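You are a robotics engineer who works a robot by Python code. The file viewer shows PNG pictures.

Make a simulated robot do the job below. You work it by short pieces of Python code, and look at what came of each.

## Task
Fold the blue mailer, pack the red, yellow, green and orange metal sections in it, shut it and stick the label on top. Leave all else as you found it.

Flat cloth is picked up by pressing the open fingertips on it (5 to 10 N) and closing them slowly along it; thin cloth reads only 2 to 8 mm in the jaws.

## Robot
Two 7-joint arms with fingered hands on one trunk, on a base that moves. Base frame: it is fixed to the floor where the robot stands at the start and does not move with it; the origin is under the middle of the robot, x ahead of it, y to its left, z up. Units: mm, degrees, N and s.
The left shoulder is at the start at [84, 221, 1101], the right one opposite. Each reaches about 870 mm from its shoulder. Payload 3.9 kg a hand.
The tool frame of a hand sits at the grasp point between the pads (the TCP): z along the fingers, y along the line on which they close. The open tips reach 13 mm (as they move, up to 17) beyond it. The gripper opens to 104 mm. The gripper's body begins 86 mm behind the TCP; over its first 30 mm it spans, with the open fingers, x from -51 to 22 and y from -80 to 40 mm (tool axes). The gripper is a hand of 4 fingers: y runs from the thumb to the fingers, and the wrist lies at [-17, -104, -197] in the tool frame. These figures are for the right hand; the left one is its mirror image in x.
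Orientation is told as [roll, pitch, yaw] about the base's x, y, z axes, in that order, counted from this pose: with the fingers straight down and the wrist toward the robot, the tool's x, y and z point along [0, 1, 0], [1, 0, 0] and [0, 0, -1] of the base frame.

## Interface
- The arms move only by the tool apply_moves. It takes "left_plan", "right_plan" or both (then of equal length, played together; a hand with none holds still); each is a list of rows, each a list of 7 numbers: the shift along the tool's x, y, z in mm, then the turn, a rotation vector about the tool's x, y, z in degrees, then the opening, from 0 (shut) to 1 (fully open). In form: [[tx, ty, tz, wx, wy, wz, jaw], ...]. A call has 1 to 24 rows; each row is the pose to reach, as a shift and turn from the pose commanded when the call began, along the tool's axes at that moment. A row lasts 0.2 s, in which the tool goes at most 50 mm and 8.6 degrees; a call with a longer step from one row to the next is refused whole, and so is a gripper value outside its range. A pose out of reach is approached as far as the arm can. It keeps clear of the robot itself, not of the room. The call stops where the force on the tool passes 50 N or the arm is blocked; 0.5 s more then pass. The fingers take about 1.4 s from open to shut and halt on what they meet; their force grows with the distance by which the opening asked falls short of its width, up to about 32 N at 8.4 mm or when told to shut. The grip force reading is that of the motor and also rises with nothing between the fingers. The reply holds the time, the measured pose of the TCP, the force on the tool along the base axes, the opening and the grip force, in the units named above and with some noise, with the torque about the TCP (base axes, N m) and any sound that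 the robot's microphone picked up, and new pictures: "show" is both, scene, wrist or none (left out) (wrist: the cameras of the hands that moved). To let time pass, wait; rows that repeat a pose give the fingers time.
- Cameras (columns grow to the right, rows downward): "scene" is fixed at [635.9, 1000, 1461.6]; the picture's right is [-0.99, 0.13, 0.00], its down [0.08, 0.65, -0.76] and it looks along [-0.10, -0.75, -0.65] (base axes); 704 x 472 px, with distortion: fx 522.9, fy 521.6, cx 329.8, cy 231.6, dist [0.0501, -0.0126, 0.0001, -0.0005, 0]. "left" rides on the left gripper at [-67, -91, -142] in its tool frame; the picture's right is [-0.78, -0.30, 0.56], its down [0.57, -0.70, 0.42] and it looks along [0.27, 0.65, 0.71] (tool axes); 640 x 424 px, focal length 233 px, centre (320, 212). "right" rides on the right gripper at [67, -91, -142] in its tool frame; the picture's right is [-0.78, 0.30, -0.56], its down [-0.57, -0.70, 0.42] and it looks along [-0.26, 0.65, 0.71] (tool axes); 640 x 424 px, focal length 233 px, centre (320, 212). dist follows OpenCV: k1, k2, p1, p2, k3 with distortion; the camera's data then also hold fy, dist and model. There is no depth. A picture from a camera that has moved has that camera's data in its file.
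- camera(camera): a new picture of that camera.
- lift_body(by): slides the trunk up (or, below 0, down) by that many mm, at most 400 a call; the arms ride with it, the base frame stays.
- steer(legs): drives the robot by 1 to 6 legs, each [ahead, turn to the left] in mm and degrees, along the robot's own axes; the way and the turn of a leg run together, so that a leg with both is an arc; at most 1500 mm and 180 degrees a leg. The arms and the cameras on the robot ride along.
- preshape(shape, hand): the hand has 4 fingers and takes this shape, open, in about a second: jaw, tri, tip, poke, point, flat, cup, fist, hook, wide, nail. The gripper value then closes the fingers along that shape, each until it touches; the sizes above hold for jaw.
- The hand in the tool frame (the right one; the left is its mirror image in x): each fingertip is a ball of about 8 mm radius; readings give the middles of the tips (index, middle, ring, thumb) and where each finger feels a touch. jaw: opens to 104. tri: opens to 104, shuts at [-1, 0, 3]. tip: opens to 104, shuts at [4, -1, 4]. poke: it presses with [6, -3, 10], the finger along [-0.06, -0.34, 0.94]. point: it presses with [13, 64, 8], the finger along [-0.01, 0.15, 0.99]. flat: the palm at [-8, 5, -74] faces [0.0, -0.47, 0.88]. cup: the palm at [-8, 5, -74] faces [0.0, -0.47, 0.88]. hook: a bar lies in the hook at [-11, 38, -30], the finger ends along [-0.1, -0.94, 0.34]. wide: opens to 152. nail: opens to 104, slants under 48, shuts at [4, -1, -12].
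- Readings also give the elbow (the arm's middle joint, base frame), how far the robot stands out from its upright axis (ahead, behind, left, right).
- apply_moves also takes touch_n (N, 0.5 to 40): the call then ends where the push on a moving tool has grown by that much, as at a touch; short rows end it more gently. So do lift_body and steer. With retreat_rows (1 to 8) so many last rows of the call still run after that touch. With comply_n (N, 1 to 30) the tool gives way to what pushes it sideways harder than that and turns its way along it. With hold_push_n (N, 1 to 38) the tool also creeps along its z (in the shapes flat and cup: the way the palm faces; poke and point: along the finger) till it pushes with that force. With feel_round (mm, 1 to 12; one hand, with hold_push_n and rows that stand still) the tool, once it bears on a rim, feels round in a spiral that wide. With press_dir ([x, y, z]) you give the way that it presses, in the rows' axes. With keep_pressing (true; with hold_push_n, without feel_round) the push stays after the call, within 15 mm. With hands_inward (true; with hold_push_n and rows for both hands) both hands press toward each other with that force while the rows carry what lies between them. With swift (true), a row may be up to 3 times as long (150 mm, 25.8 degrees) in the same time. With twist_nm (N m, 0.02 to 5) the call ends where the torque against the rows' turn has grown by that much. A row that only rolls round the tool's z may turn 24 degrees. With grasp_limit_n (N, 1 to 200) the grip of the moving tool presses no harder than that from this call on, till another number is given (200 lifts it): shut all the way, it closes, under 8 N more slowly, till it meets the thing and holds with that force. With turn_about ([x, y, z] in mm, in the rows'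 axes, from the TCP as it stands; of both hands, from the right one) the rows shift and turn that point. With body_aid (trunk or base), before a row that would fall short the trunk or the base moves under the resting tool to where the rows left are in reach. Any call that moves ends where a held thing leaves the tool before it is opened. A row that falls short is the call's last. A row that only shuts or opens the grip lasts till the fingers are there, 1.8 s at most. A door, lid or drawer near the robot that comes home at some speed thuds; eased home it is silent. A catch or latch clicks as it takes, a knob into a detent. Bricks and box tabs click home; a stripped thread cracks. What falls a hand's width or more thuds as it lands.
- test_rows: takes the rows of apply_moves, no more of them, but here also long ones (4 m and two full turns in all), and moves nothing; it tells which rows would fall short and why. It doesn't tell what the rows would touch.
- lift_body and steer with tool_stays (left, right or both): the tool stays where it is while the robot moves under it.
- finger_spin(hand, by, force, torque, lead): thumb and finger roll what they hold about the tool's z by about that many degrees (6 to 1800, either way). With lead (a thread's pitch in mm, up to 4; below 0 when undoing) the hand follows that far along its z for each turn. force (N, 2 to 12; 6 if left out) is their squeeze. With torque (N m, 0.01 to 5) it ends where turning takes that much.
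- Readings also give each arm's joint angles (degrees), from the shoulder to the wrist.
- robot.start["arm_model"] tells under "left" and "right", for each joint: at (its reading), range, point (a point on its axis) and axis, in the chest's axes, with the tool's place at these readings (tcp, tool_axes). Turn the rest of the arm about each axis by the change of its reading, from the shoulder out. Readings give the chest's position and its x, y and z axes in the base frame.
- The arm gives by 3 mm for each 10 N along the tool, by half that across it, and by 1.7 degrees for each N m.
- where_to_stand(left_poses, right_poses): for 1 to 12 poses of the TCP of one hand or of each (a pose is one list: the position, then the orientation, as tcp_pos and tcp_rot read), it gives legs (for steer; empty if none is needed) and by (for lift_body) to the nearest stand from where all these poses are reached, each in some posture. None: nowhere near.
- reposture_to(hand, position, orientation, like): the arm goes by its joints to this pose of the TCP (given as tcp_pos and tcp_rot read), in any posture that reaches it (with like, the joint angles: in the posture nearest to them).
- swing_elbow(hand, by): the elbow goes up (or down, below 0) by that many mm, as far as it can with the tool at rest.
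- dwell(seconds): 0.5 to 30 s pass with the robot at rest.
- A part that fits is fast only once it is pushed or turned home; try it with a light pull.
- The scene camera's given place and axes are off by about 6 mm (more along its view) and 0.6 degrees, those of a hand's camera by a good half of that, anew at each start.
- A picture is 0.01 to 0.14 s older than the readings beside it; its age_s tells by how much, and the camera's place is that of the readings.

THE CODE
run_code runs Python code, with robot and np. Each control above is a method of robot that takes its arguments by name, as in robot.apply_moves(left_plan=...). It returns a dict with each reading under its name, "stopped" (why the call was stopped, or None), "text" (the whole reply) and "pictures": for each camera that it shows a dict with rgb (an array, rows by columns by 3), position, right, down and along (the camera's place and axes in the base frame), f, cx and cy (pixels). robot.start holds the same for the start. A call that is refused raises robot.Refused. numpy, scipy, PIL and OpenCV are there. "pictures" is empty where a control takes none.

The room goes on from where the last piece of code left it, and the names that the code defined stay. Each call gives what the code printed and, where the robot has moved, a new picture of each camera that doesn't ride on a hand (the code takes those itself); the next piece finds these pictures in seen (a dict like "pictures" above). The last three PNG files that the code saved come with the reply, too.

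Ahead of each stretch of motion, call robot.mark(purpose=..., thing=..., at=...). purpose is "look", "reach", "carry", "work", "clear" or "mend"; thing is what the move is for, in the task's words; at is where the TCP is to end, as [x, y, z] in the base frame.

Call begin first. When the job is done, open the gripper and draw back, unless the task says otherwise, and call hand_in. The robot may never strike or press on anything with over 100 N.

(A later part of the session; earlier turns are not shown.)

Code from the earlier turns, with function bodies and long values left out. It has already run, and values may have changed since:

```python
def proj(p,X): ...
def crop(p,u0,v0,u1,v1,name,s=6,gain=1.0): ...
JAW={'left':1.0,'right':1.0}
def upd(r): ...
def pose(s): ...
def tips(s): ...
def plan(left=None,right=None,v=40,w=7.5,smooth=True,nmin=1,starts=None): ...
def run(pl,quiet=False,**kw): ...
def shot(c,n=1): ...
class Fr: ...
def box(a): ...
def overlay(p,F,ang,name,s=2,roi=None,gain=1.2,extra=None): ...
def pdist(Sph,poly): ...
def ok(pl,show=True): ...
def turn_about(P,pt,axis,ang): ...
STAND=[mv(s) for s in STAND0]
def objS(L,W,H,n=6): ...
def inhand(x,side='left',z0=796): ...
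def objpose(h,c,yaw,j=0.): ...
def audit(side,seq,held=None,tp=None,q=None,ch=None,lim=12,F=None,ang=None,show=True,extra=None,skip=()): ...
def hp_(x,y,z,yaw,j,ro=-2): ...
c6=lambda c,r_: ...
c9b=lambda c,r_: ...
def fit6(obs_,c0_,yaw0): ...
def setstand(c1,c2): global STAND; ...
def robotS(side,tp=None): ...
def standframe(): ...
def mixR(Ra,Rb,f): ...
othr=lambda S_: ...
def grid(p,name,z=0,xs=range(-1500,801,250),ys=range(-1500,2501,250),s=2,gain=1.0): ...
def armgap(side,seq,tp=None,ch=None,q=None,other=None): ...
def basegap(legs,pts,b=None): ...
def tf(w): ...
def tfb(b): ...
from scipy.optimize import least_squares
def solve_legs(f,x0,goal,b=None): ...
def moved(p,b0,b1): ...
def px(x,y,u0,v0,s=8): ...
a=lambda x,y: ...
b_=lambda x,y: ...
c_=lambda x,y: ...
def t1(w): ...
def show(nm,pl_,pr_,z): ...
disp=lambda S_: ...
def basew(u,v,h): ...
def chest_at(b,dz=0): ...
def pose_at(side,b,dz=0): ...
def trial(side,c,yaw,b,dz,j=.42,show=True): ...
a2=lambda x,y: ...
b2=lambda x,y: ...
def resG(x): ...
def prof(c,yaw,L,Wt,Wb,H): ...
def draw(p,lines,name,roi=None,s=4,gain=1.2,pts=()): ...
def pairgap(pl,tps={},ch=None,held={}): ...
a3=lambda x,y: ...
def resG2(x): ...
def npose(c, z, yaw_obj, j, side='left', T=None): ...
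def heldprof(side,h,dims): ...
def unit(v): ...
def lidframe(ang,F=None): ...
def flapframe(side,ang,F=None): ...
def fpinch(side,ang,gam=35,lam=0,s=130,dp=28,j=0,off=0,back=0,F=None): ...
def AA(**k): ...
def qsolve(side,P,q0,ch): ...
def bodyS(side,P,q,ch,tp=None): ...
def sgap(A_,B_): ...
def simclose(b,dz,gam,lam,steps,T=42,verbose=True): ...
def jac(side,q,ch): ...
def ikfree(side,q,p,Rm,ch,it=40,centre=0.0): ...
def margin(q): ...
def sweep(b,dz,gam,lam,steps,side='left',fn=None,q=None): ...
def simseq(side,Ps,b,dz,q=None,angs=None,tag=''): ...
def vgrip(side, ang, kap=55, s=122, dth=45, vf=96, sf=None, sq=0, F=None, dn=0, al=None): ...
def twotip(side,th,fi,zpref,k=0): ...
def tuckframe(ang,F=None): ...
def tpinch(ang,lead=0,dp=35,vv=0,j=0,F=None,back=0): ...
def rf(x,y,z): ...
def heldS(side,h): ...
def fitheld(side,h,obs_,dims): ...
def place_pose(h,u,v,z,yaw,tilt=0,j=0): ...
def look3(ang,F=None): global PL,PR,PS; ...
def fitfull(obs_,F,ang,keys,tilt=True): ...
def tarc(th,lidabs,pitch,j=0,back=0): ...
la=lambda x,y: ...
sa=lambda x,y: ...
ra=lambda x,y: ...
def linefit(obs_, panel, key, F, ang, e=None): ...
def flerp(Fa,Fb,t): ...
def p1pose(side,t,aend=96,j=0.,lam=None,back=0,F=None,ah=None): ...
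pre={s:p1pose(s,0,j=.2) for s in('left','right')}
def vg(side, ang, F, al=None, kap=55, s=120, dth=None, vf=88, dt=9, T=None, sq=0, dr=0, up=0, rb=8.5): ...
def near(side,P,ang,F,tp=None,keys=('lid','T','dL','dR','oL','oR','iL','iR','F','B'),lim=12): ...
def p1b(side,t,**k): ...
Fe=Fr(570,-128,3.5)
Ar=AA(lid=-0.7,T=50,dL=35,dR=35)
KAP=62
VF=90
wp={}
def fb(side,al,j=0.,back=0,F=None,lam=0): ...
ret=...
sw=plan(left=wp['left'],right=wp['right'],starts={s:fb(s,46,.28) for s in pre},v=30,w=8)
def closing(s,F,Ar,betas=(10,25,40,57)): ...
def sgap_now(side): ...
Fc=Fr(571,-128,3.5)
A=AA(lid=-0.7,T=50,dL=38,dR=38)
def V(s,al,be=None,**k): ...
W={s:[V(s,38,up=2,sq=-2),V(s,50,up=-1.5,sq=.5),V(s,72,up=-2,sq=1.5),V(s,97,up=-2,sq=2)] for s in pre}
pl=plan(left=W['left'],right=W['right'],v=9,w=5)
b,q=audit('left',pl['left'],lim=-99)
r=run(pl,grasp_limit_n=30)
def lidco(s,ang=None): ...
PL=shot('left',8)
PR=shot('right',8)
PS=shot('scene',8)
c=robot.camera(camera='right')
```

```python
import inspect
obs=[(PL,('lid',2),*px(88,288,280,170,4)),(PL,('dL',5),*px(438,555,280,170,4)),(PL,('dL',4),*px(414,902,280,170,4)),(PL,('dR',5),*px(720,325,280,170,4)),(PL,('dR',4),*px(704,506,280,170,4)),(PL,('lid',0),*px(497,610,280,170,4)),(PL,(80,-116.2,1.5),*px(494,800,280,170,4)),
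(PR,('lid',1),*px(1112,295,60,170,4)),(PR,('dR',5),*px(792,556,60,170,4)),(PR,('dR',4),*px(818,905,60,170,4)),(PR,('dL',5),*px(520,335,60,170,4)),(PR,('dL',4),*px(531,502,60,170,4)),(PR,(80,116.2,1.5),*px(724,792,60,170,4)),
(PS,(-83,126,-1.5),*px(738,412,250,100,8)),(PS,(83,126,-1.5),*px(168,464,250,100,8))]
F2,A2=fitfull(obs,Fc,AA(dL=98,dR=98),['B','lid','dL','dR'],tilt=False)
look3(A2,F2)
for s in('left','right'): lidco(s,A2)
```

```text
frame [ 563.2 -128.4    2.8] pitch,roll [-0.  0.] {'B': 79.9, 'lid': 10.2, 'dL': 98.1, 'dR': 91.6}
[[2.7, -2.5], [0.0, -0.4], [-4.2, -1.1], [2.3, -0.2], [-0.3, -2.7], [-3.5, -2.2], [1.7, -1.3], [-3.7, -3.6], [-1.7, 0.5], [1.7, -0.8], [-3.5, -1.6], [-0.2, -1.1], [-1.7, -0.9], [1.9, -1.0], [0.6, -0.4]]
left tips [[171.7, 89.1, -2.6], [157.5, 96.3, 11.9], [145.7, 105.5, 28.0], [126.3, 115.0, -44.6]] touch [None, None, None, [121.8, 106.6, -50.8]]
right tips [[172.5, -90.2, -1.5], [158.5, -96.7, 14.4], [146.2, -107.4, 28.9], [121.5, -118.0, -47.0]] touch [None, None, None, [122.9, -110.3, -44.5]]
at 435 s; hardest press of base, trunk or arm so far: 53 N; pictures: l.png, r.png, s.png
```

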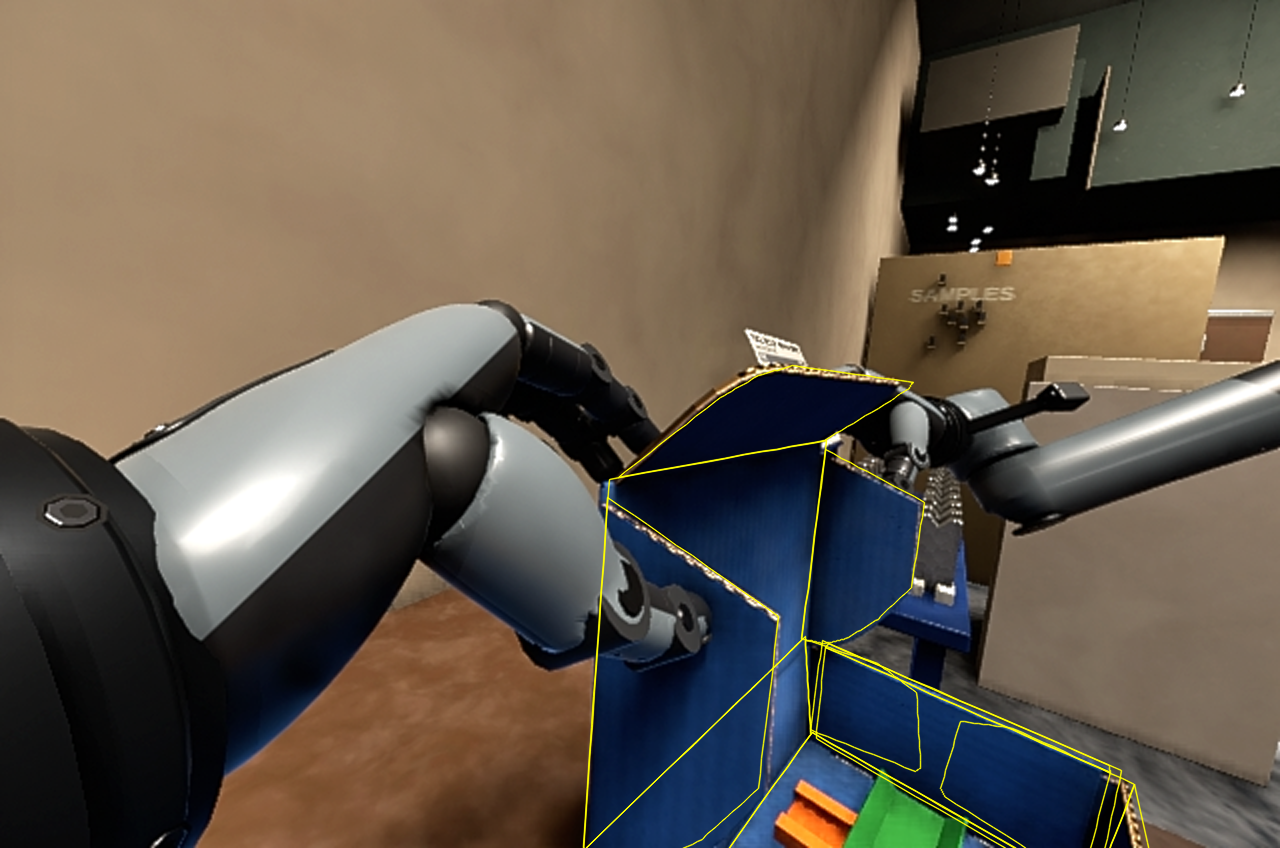

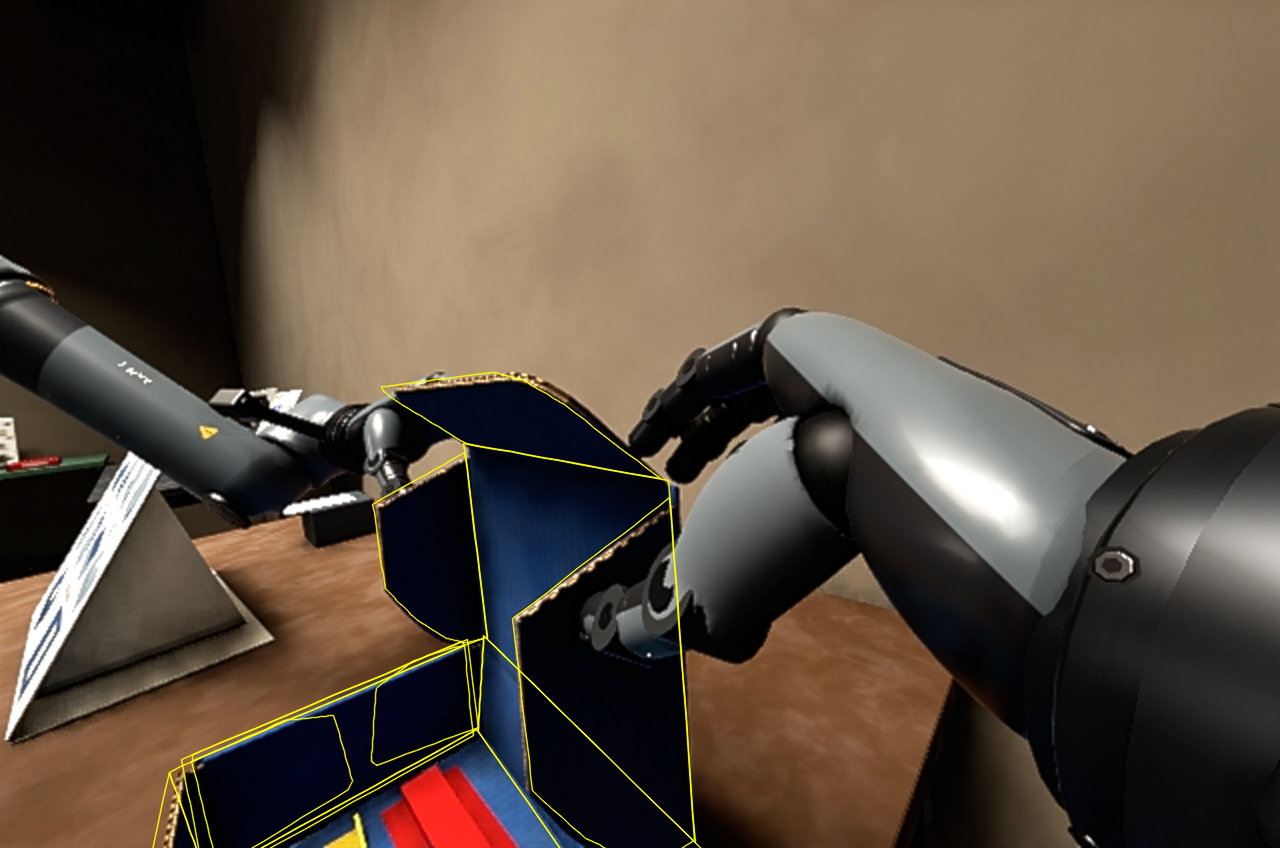

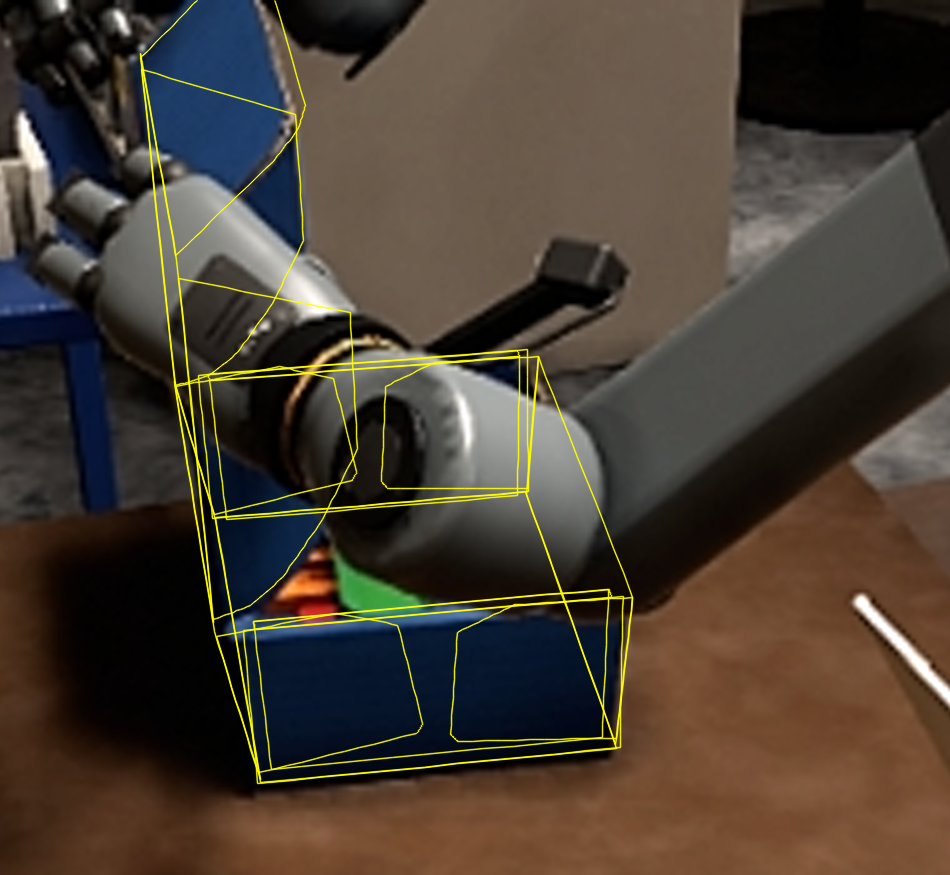

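```python
F3,A3=fitfull(obs,Fc,AA(dL=98,dR=98),['lid','dL','dR'],tilt=False)
F4,A4=fitfull(obs,Fc,AA(dL=98,dR=98),['lid','dL','dR'],tilt=True)
overlay(PL,F3,A3,'l.png',4,(280,170,600,424),gain=1.8);overlay(PR,F3,A3,'r.png',4,(60,170,380,424),gain=2.2);overlay(PS,F3,A3,'s.png',6,(230,0,400,175))
```

```text
frame [ 568.  -126.5    3. ] pitch,roll [-0.  0.] {'lid': 1.3, 'dL': 97.7, 'dR': 87.5}
[[1.2, -3.4], [0.9, -3.1], [-1.0, -0.2], [3.5, -2.8], [2.4, -5.1], [-1.1, -1.2], [-2.1, -2.6], [-5.1, -5.3], [-0.6, -2.3], [0.3, 0.1], [-5.3, -3.9], [-3.4, -3.0], [0.6, -3.1], [0.1, -0.5], [-1.3, 0.3]]
frame [ 566.4 -129.3    3. ] pitch,roll [ 1.6 -0.1] {'lid': 2.2, 'dL': 99.3, 'dR': 93.4}
[[0.9, 1.9], [-0.4, -0.7], [-0.8, -0.5], [0.5, 0.3], [0.1, -1.6], [-1.1, 0.9], [-0.7, -0.3], [-0.3, 0.4], [0.1, -0.1], [-0.3, -0.1], [-2.1, -0.7], [-0.8, 0.5], [0.6, 1.1], [0.6, -1.2], [-0.4, 1.3]]
at 435 s; hardest press of base, trunk or arm so far: 53 N; pictures: l.png, r.png, s.png
```

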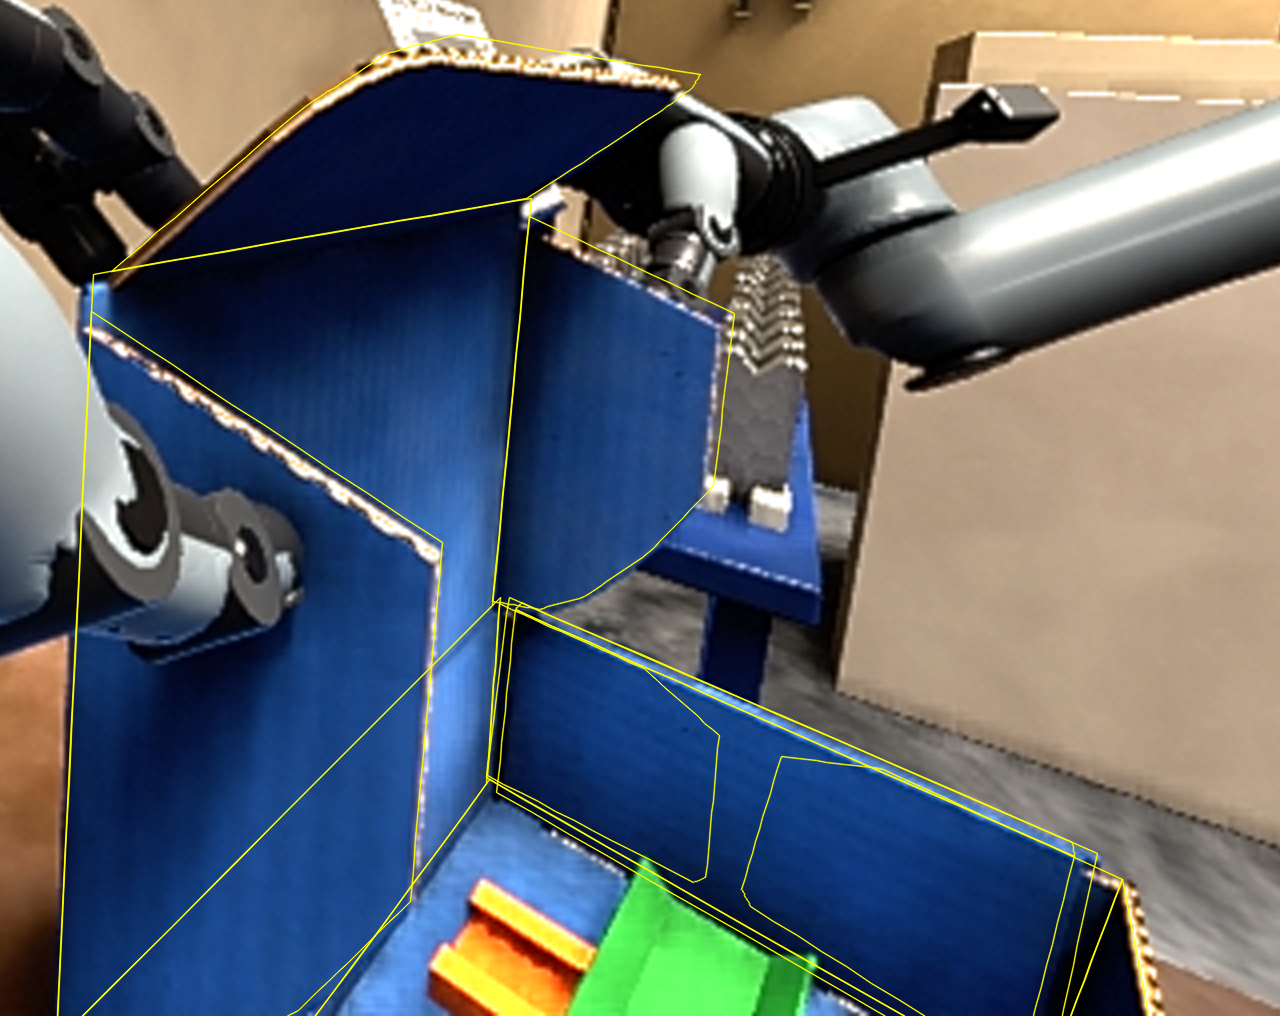

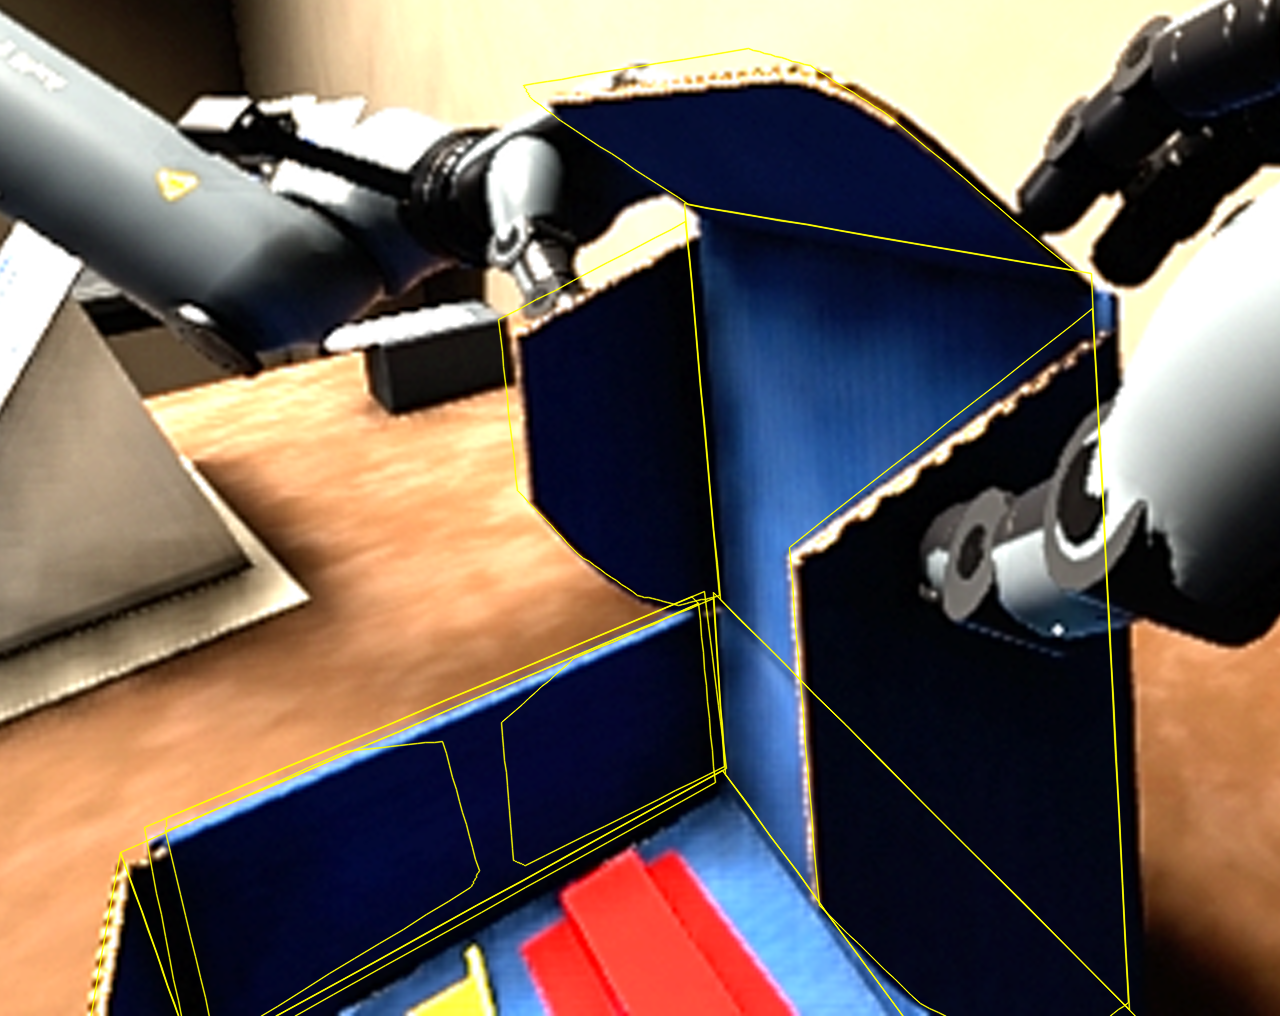

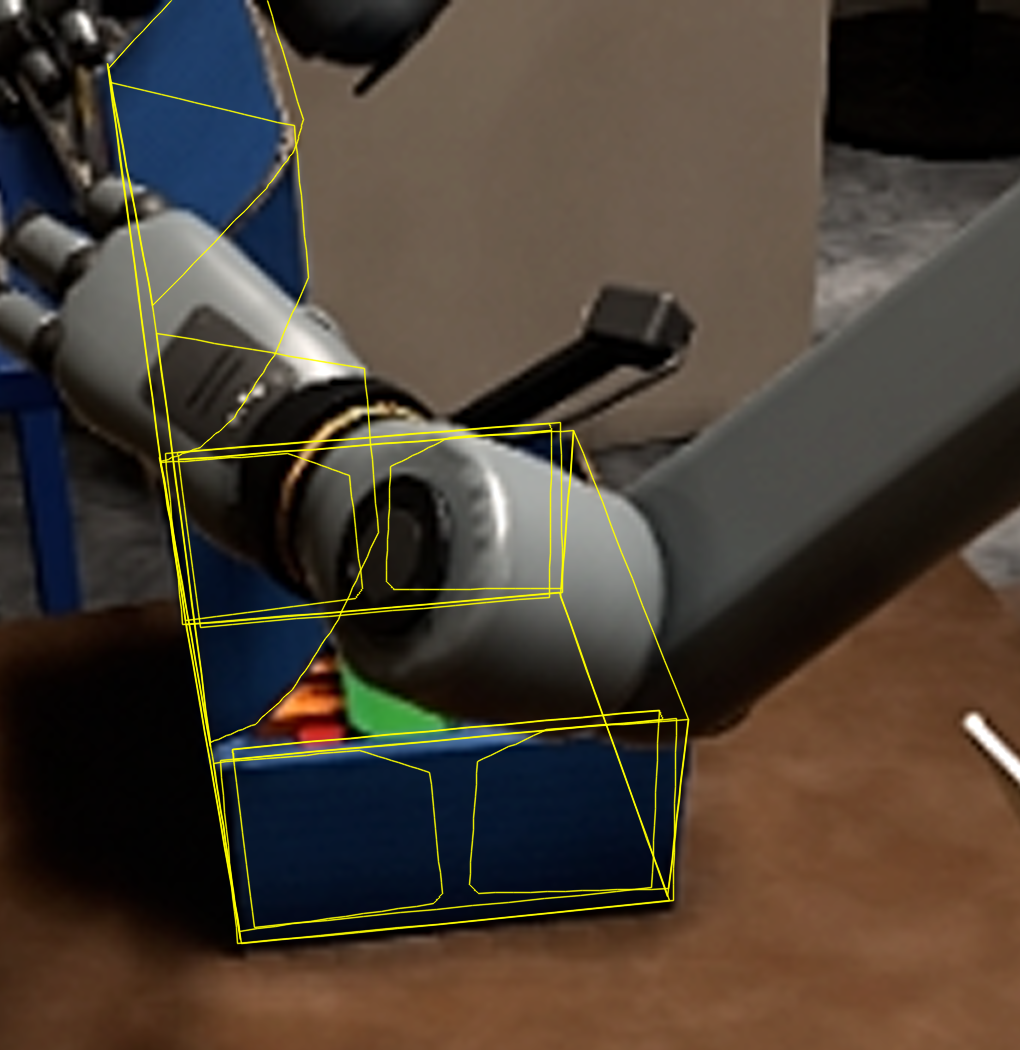

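```python
def fitz(obs_,F,ang,keys,zw=.3):
    def res(x):
        G=Fr(x[0],x[1],x[2],797.8+x[3]);a=dict(ang);a.update(zip(keys,x[4:]));B=box(a)
        return np.r_[np.concatenate([proj(p,G.w(B[m[0]][m[1]] if isinstance(m[0],str) else np.array(m,float)))[0]-[u,v] for p,m,u,v in obs_]),x[3]*zw]
    s=least_squares(res,[F.o[0],F.o[1],F.th,F.o[2]-797.8]+[ang.get(k,0) for k in keys],loss='soft_l1');a=dict(ang);a.update(zip(keys,[float(x) for x in s.x[4:].round(1)]))
    print('frame',s.x[:4].round(1),{k:a[k] for k in keys});print(s.fun[:-1].reshape(-1,2).round(1).tolist());return Fr(*s.x[:3],797.8+s.x[3]),a
F5,A5=fitz(obs,Fc,AA(dL=98,dR=98),['lid','dL','dR'])
Fold=Fc;Fc=F5
for s in('left','right'): lidco(s,A5)
Fc=Fold
overlay(PL,F5,A5,'l.png',4,(280,170,600,424),gain=1.8);overlay(PR,F5,A5,'r.png',4,(60,170,380,424),gain=2.2)
print(r['text'])
```

```text
frame [ 567.9 -129.1    3.1   -4.9] {'lid': 0.3, 'dL': 99.2, 'dR': 93.2}
[[0.8, 1.9], [-0.2, -1.0], [-0.3, -0.3], [0.5, 0.1], [0.3, -1.8], [-0.8, 1.2], [-1.8, -0.6], [-0.2, 0.5], [0.3, -0.3], [-0.5, -0.0], [-2.4, -1.0], [-1.3, 0.3], [1.3, 0.6], [-0.0, 0.7], [-1.1, 1.5]]
left tips [[175.7, 90.7, 1.4], [162.2, 97.9, 16.5], [151.1, 107.3, 33.0], [128.3, 116.2, -38.6]] touch [None, None, None, [123.6, 107.8, -44.5]]
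right tips [[176.7, -88.6, 3.7], [163.4, -95.0, 20.3], [151.8, -105.7, 35.4], [123.6, -116.8, -39.1]] touch [None, None, None, [125.1, -109.0, -36.8]]
clock: 434.2
left_tcp_pos: [639.3, -16.9, 1021.5]
left_tcp_rot: [-55.4, -36.6, -20.2]
left_ft_force: [-0.3, 0.6, 0.9]
left_moment: [0.05, 0.0, -0.09]
left_grip_width: 48.7
left_finger_force: 0.0
left_shape: wide
left_fingertips: [[-10.3, 33.2, 4.0], [11.2, 33.1, 3.8], [32.9, 34.9, 0.6], [-0.3, -33.1, 2.6]]
left_touch: [-, -, -, [-4.2, -37.6, 12.2]]
left_joint angles: [41.8, 52.6, -83.9, 67.5, 31.3, 54.0, 72.7]
left_elbow: [290.0, 246.1, 1246.7]
right_tcp_pos: [653.5, -231.0, 1021.8]
right_tcp_rot: [55.6, -37.0, 27.1]
right_ft_force: [0.1, -2.7, -0.9]
right_moment: [-0.08, 0.02, 0.09]
right_grip_width: 57.4
right_finger_force: 15.8
right_shape: wide
right_fingertips: [[10.5, 33.6, 4.0], [-11.6, 34.7, 4.2], [-33.0, 34.5, -0.1], [-1.1, -39.3, 3.1]]
right_touch: [-, -, -, [0.6, -34.2, 9.3]]
right_joint angles: [30.5, 38.5, -56.8, 59.3, -2.5, 50.8, 88.8]
right_elbow: [302.6, -534.5, 1178.8]
left joints allow a turn about the tool's z of: [30.0, -190.0]
right joints allow a turn about the tool's z of: [100.0, -30.0]
trunk travel left (down, up): [-827.0, 113.0]
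robot x, y, heading: [55.5, -174.9, 2.3]
stands out: [675.0, 235.0, 481.0, 442.0]
chest position: [52.2, -175.9, 1376.8]
chest axes: [[0.9992, 0.0395, 0.0002], [-0.0395, 0.9992, 0.0003], [-0.0002, -0.0003, 1.0]]
hardest press of base, trunk or arm so far: 53 N
stops so far: 1
at 435 s; hardest press of base, trunk or arm so far: 53 N; pictures: l.png, r.png
```

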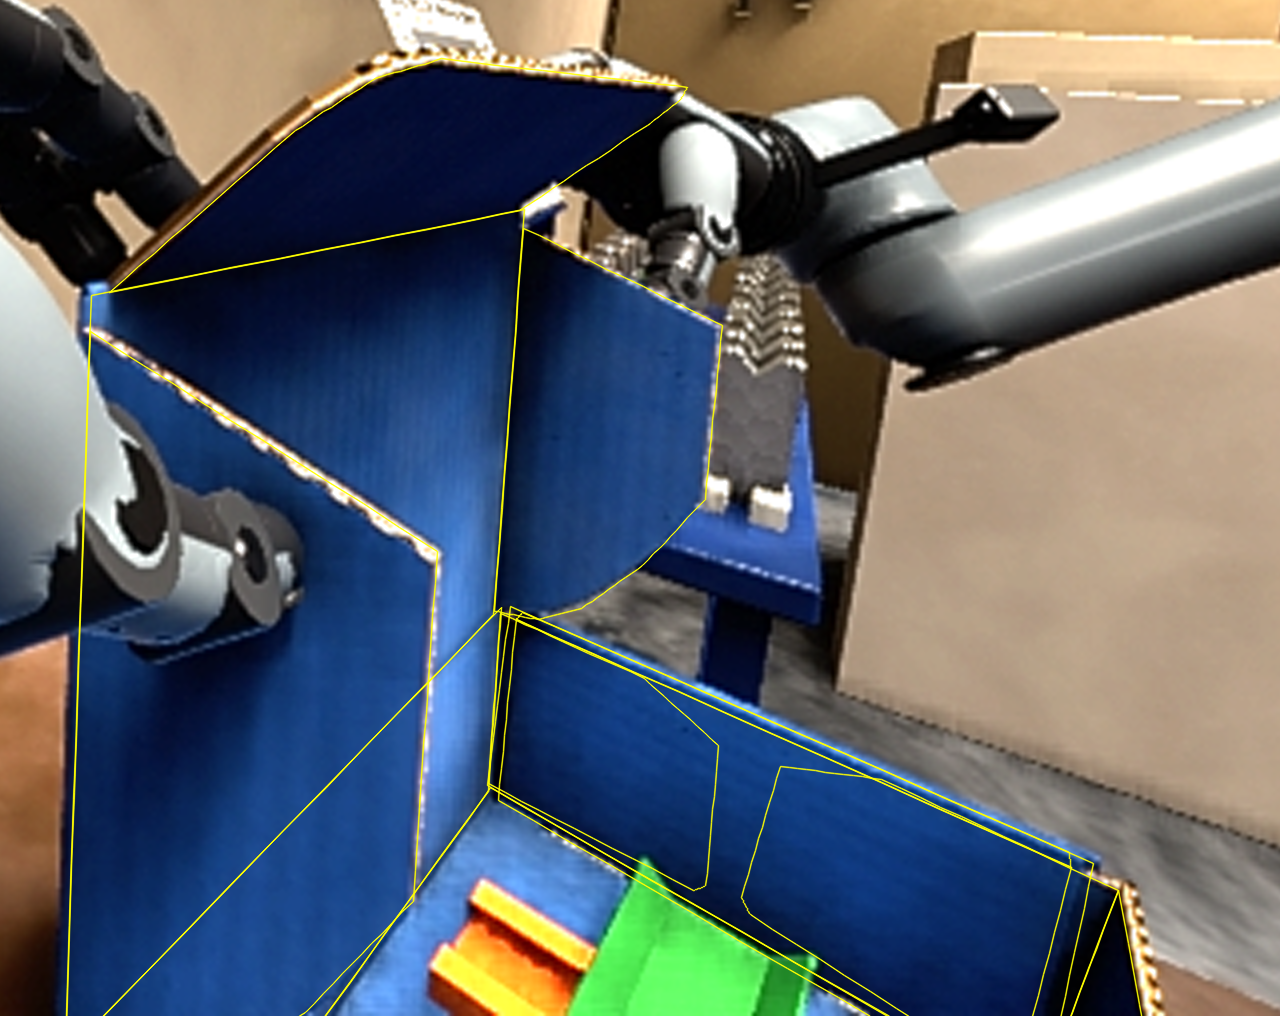

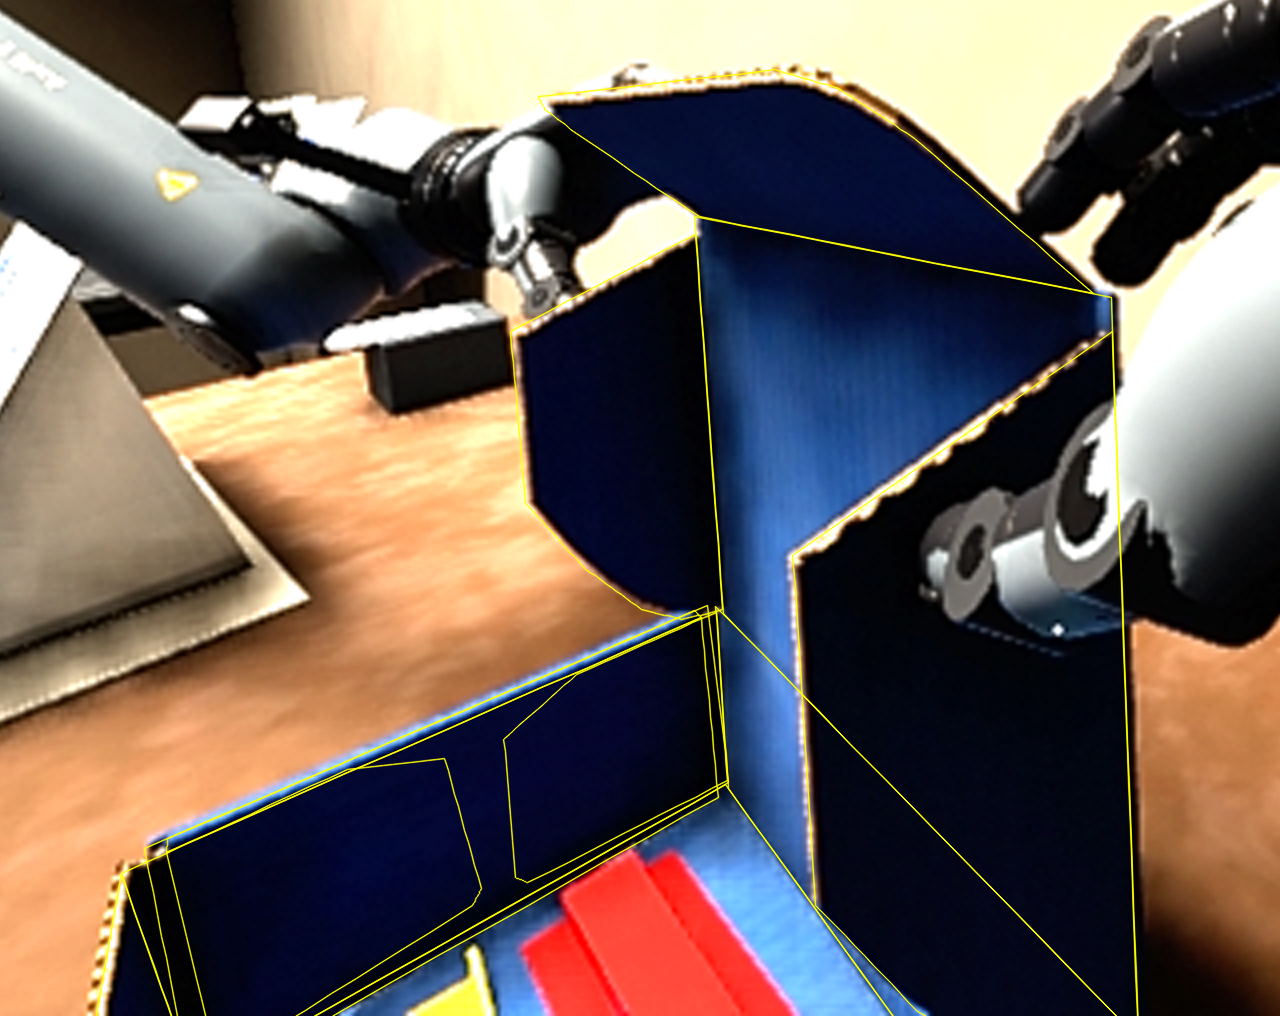

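```python
Fc=F5;A=dict(A5)
h,sv,vv,nn_=lidframe(A)
sh={'left':-7.5*sv-2*nn_,'right':-8.5*sv-4*nn_}
tg={s:(pose(s)[0]+sh[s],pose(s)[1],JAW[s]) for s in sh}
pl=plan(left=[tg['left']],right=[tg['right']],v=4,nmin=4)
assert ok(pl)
robot.mark(purpose='work',thing='lid of the blue mailer',at=tg['right'][0].tolist())
r=run(pl)
for s in('left','right'): lidco(s,A);print(r[s+'_fingertips'])
look3(A)
```

```text
t 436.6 stopped: None
  left [637.0, -15.0, 1015.0] [-55.4, -36.7, -20.4] F [-0.4, 1.6, 1.6] M [0.01, 0.03, -0.02] w 52.8 gf 0.0 elb [290.8, 244.4, 1242.6] q [42.1, 51.8, -85.5, 66.3, 32.6, 55.1, 71.6]
  right [649.5, -229.8, 1012.7] [55.4, -37.1, 27.3] F [0.1, -2.2, 1.7] M [0.01, 0.06, 0.04] w 53.6 gf 0.0 elb [299.4, -532.0, 1176.5] q [30.0, 37.4, -57.0, 57.9, -2.3, 51.6, 87.6]
  * left_touch : [None, None, None, [-3.0, -31.8, 9.6]]
  * right_touch : [[10.6, 29.7, 5.7], None, None, [3.5, -34.4, 11.1]]
  * left joints allow a turn about the tool's z of : [30.0, -190.0]
  * right joints allow a turn about the tool's z of : [100.0, -30.0]
  * hardest press of base, trunk or arm so far : 53 N
  * stops so far : 1
left tips [[169.8, 91.8, 1.4], [156.4, 99.5, 15.2], [144.6, 109.2, 31.1], [120.5, 117.5, -42.1]] touch [None, None, None, [121.0, 110.8, -41.4]]
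[[-9.6, 35.3, 4.4], [11.1, 34.1, 3.8], [32.9, 34.9, 0.6], [-1.0, -34.7, 3.9]]
right tips [[168.1, -87.0, 1.6], [154.2, -93.6, 16.7], [142.7, -104.2, 31.9], [118.0, -113.2, -39.8]] touch [[164.2, -86.9, -2.7], None, None, [116.6, -105.3, -42.5]]
[[9.9, 35.1, 3.8], [-11.6, 34.7, 4.2], [-33.0, 34.5, -0.1], [0.0, -34.2, 3.4]]
at 437 s; hardest press of base, trunk or arm so far: 53 N; pictures: scene, l.png, r.png, s.png
```

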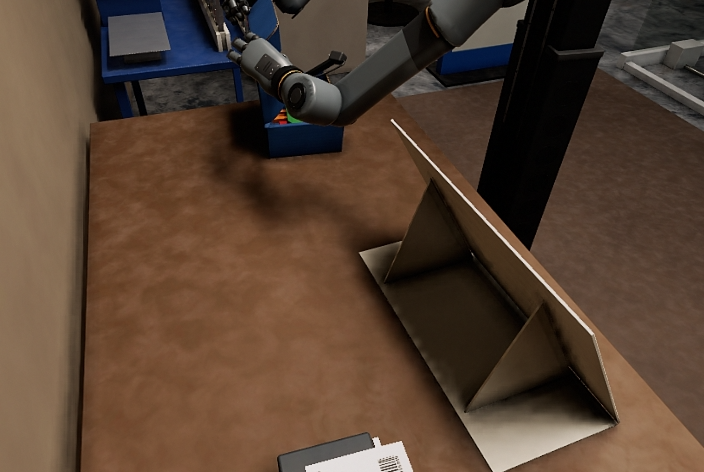

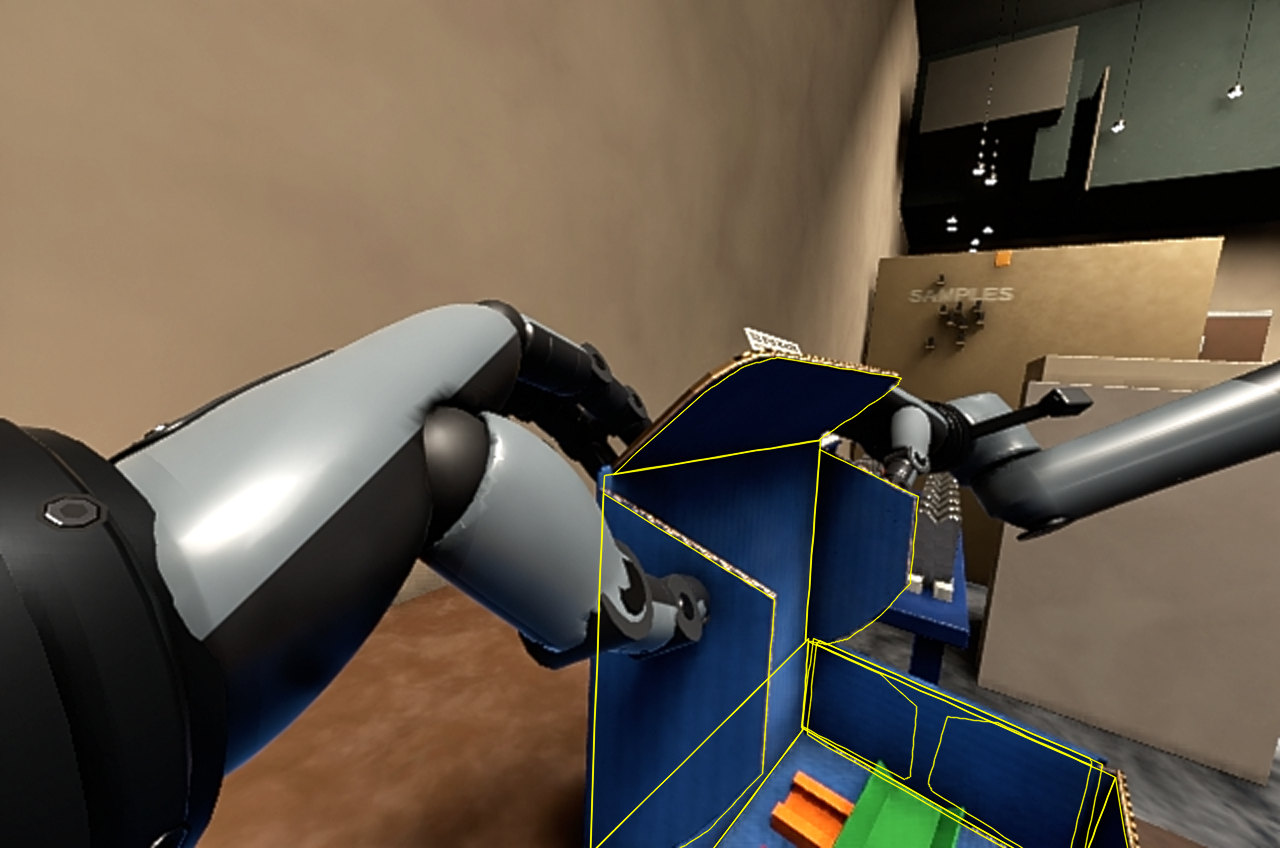

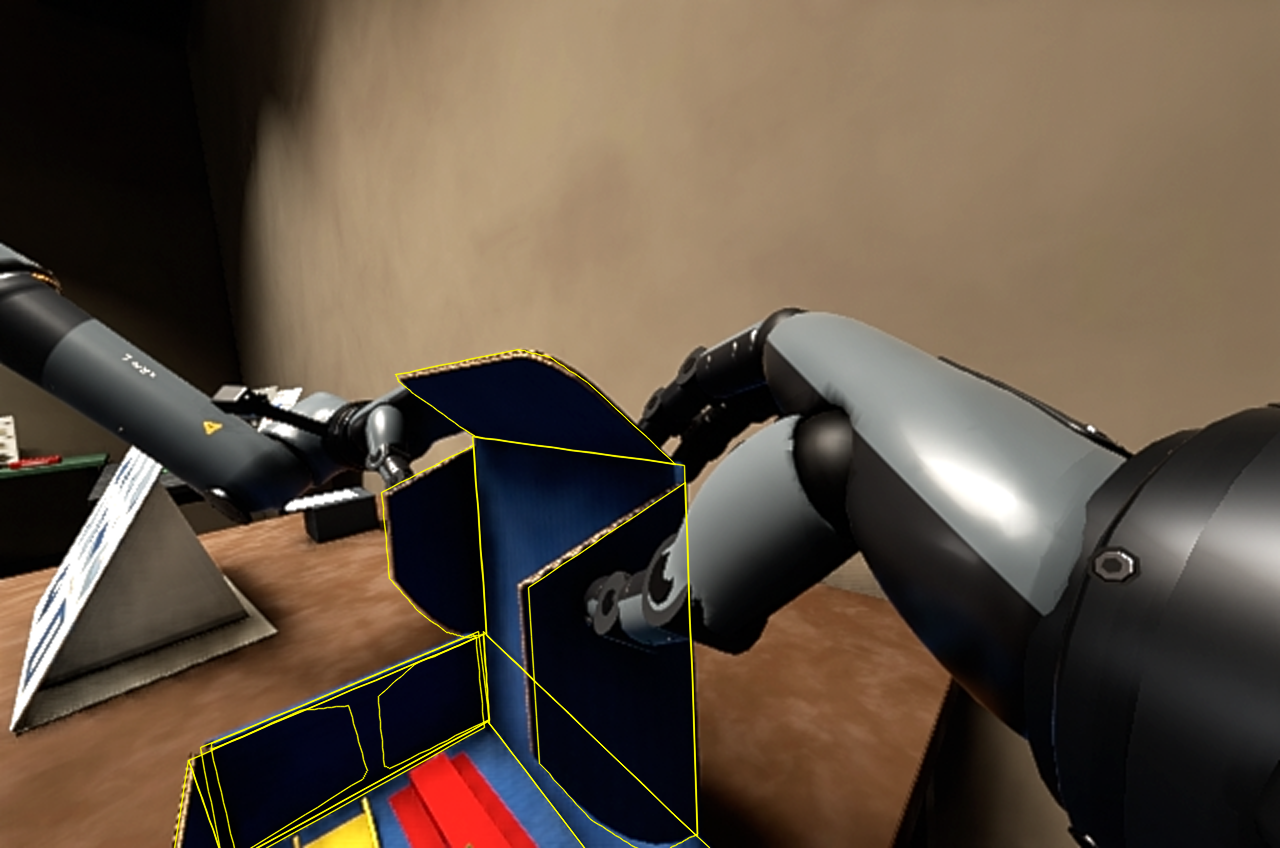

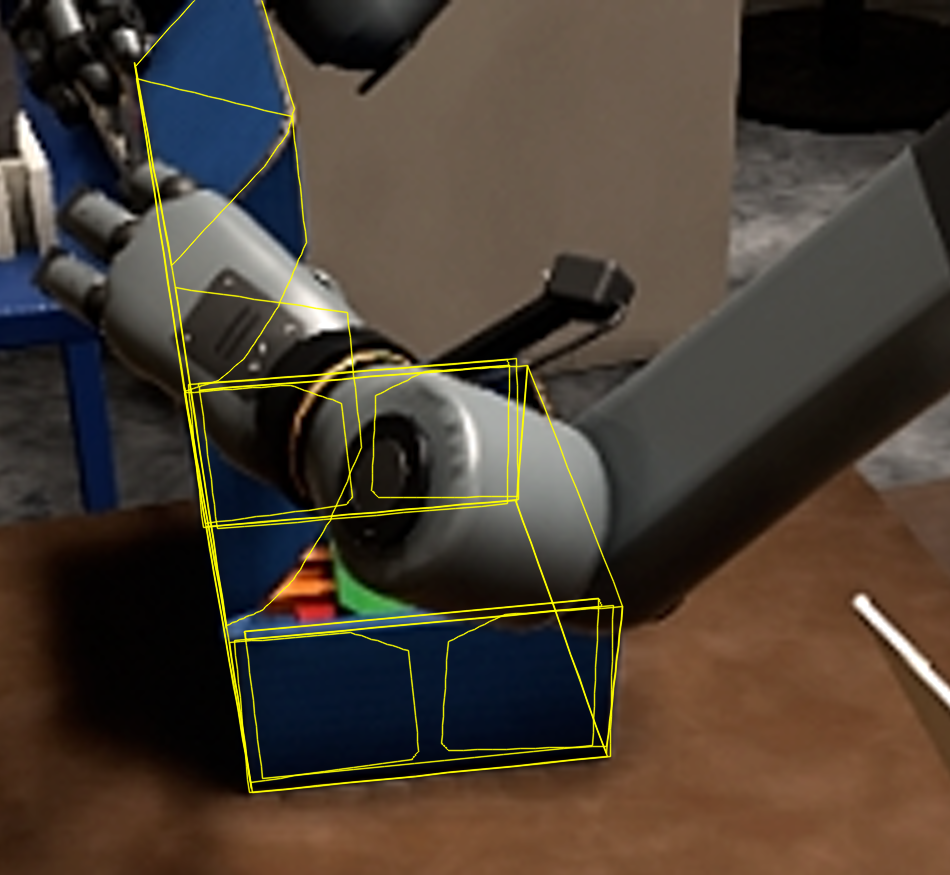

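```python
def lidswing(d,dr={'left':0,'right':0},dv={'left':0,'right':0},dn={'left':0,'right':0},n=6,early=3.,sides=('left','right'),hg=None):
    h,sv,vv,nn_=lidframe(A);W={}
    if hg is not None: h=hg
    for s in sides:
        p,Rm=pose(s);W[s]=[]
        for f in np.linspace(0,1,n+1)[1:]:
            g=min(1,f*early);W[s].append(turn_about((p+g*(-dr[s]*sv+dv[s]*vv+dn[s]*nn_),Rm,JAW[s]),h,-vv,d*f))
    return W
W=lidswing(16,dr={'left':3,'right':1},dv={'left':-1.5,'right':0},dn={'left':-1,'right':0})
pl=plan(**W,v=7,w=2.5)
print(len(pl['left']));assert ok(pl)
r=run(pl)
A=AA(lid=A['lid']+16,dR=97)
for s in('left','right'): lidco(s,A);print(r[s+'_fingertips'])
print(sgap_now('left'))
look3(A)
```

```text
10
t 438.9 stopped: None
  left [597.8, -18.2, 1004.4] [-45.4, -51.1, -27.4] F [0.4, 3.1, 1.9] M [-0.02, -0.01, 0.01] w 54.3 gf 0.0 elb [261.9, 253.8, 1223.2] q [33.8, 52.5, -79.6, 70.7, 30.8, 59.9, 52.3]
  right [609.0, -232.4, 1003.7] [44.8, -51.0, 34.8] F [0.2, -1.7, 2.7] M [-0.04, 0.03, 0.04] w 53.6 gf 0.1 elb [265.0, -540.2, 1157.5] q [21.4, 37.1, -51.1, 63.6, -4.5, 55.4, 69.5]
  * left_touch : [[-9.7, 29.0, 6.0], None, None, [-2.2, -32.8, 9.5]]
  * right_touch : [[10.0, 29.1, 6.6], None, None, [2.8, -36.2, 11.3]]
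  * left joints allow a turn about the tool's z of : [60.0, -220.0]
  * right joints allow a turn about the tool's z of : [240.0, -50.0]
  * hardest press of base, trunk or arm so far : 53 N
  * stops so far : 1
left tips [[167.8, 90.8, 0.9], [154.3, 98.4, 14.7], [142.5, 108.1, 30.6], [117.4, 118.1, -42.7]] touch [[163.1, 91.4, -3.6], None, None, [117.8, 110.4, -42.0]]
[[-9.6, 35.3, 4.4], [11.1, 34.1, 3.8], [32.9, 34.9, 0.6], [0.0, -36.0, 2.8]]
right tips [[167.5, -87.3, -0.3], [153.6, -93.9, 14.7], [142.0, -104.5, 29.9], [115.8, -114.0, -44.4]] touch [[162.5, -86.8, -4.6], None, None, [114.6, -106.4, -45.3]]
[[9.9, 35.1, 3.8], [-11.6, 34.7, 4.2], [-33.0, 34.5, -0.1], [0.6, -37.3, 4.0]]
83
at 439 s; hardest press of base, trunk or arm so far: 53 N; pictures: scene, l.png, r.png, s.png
```

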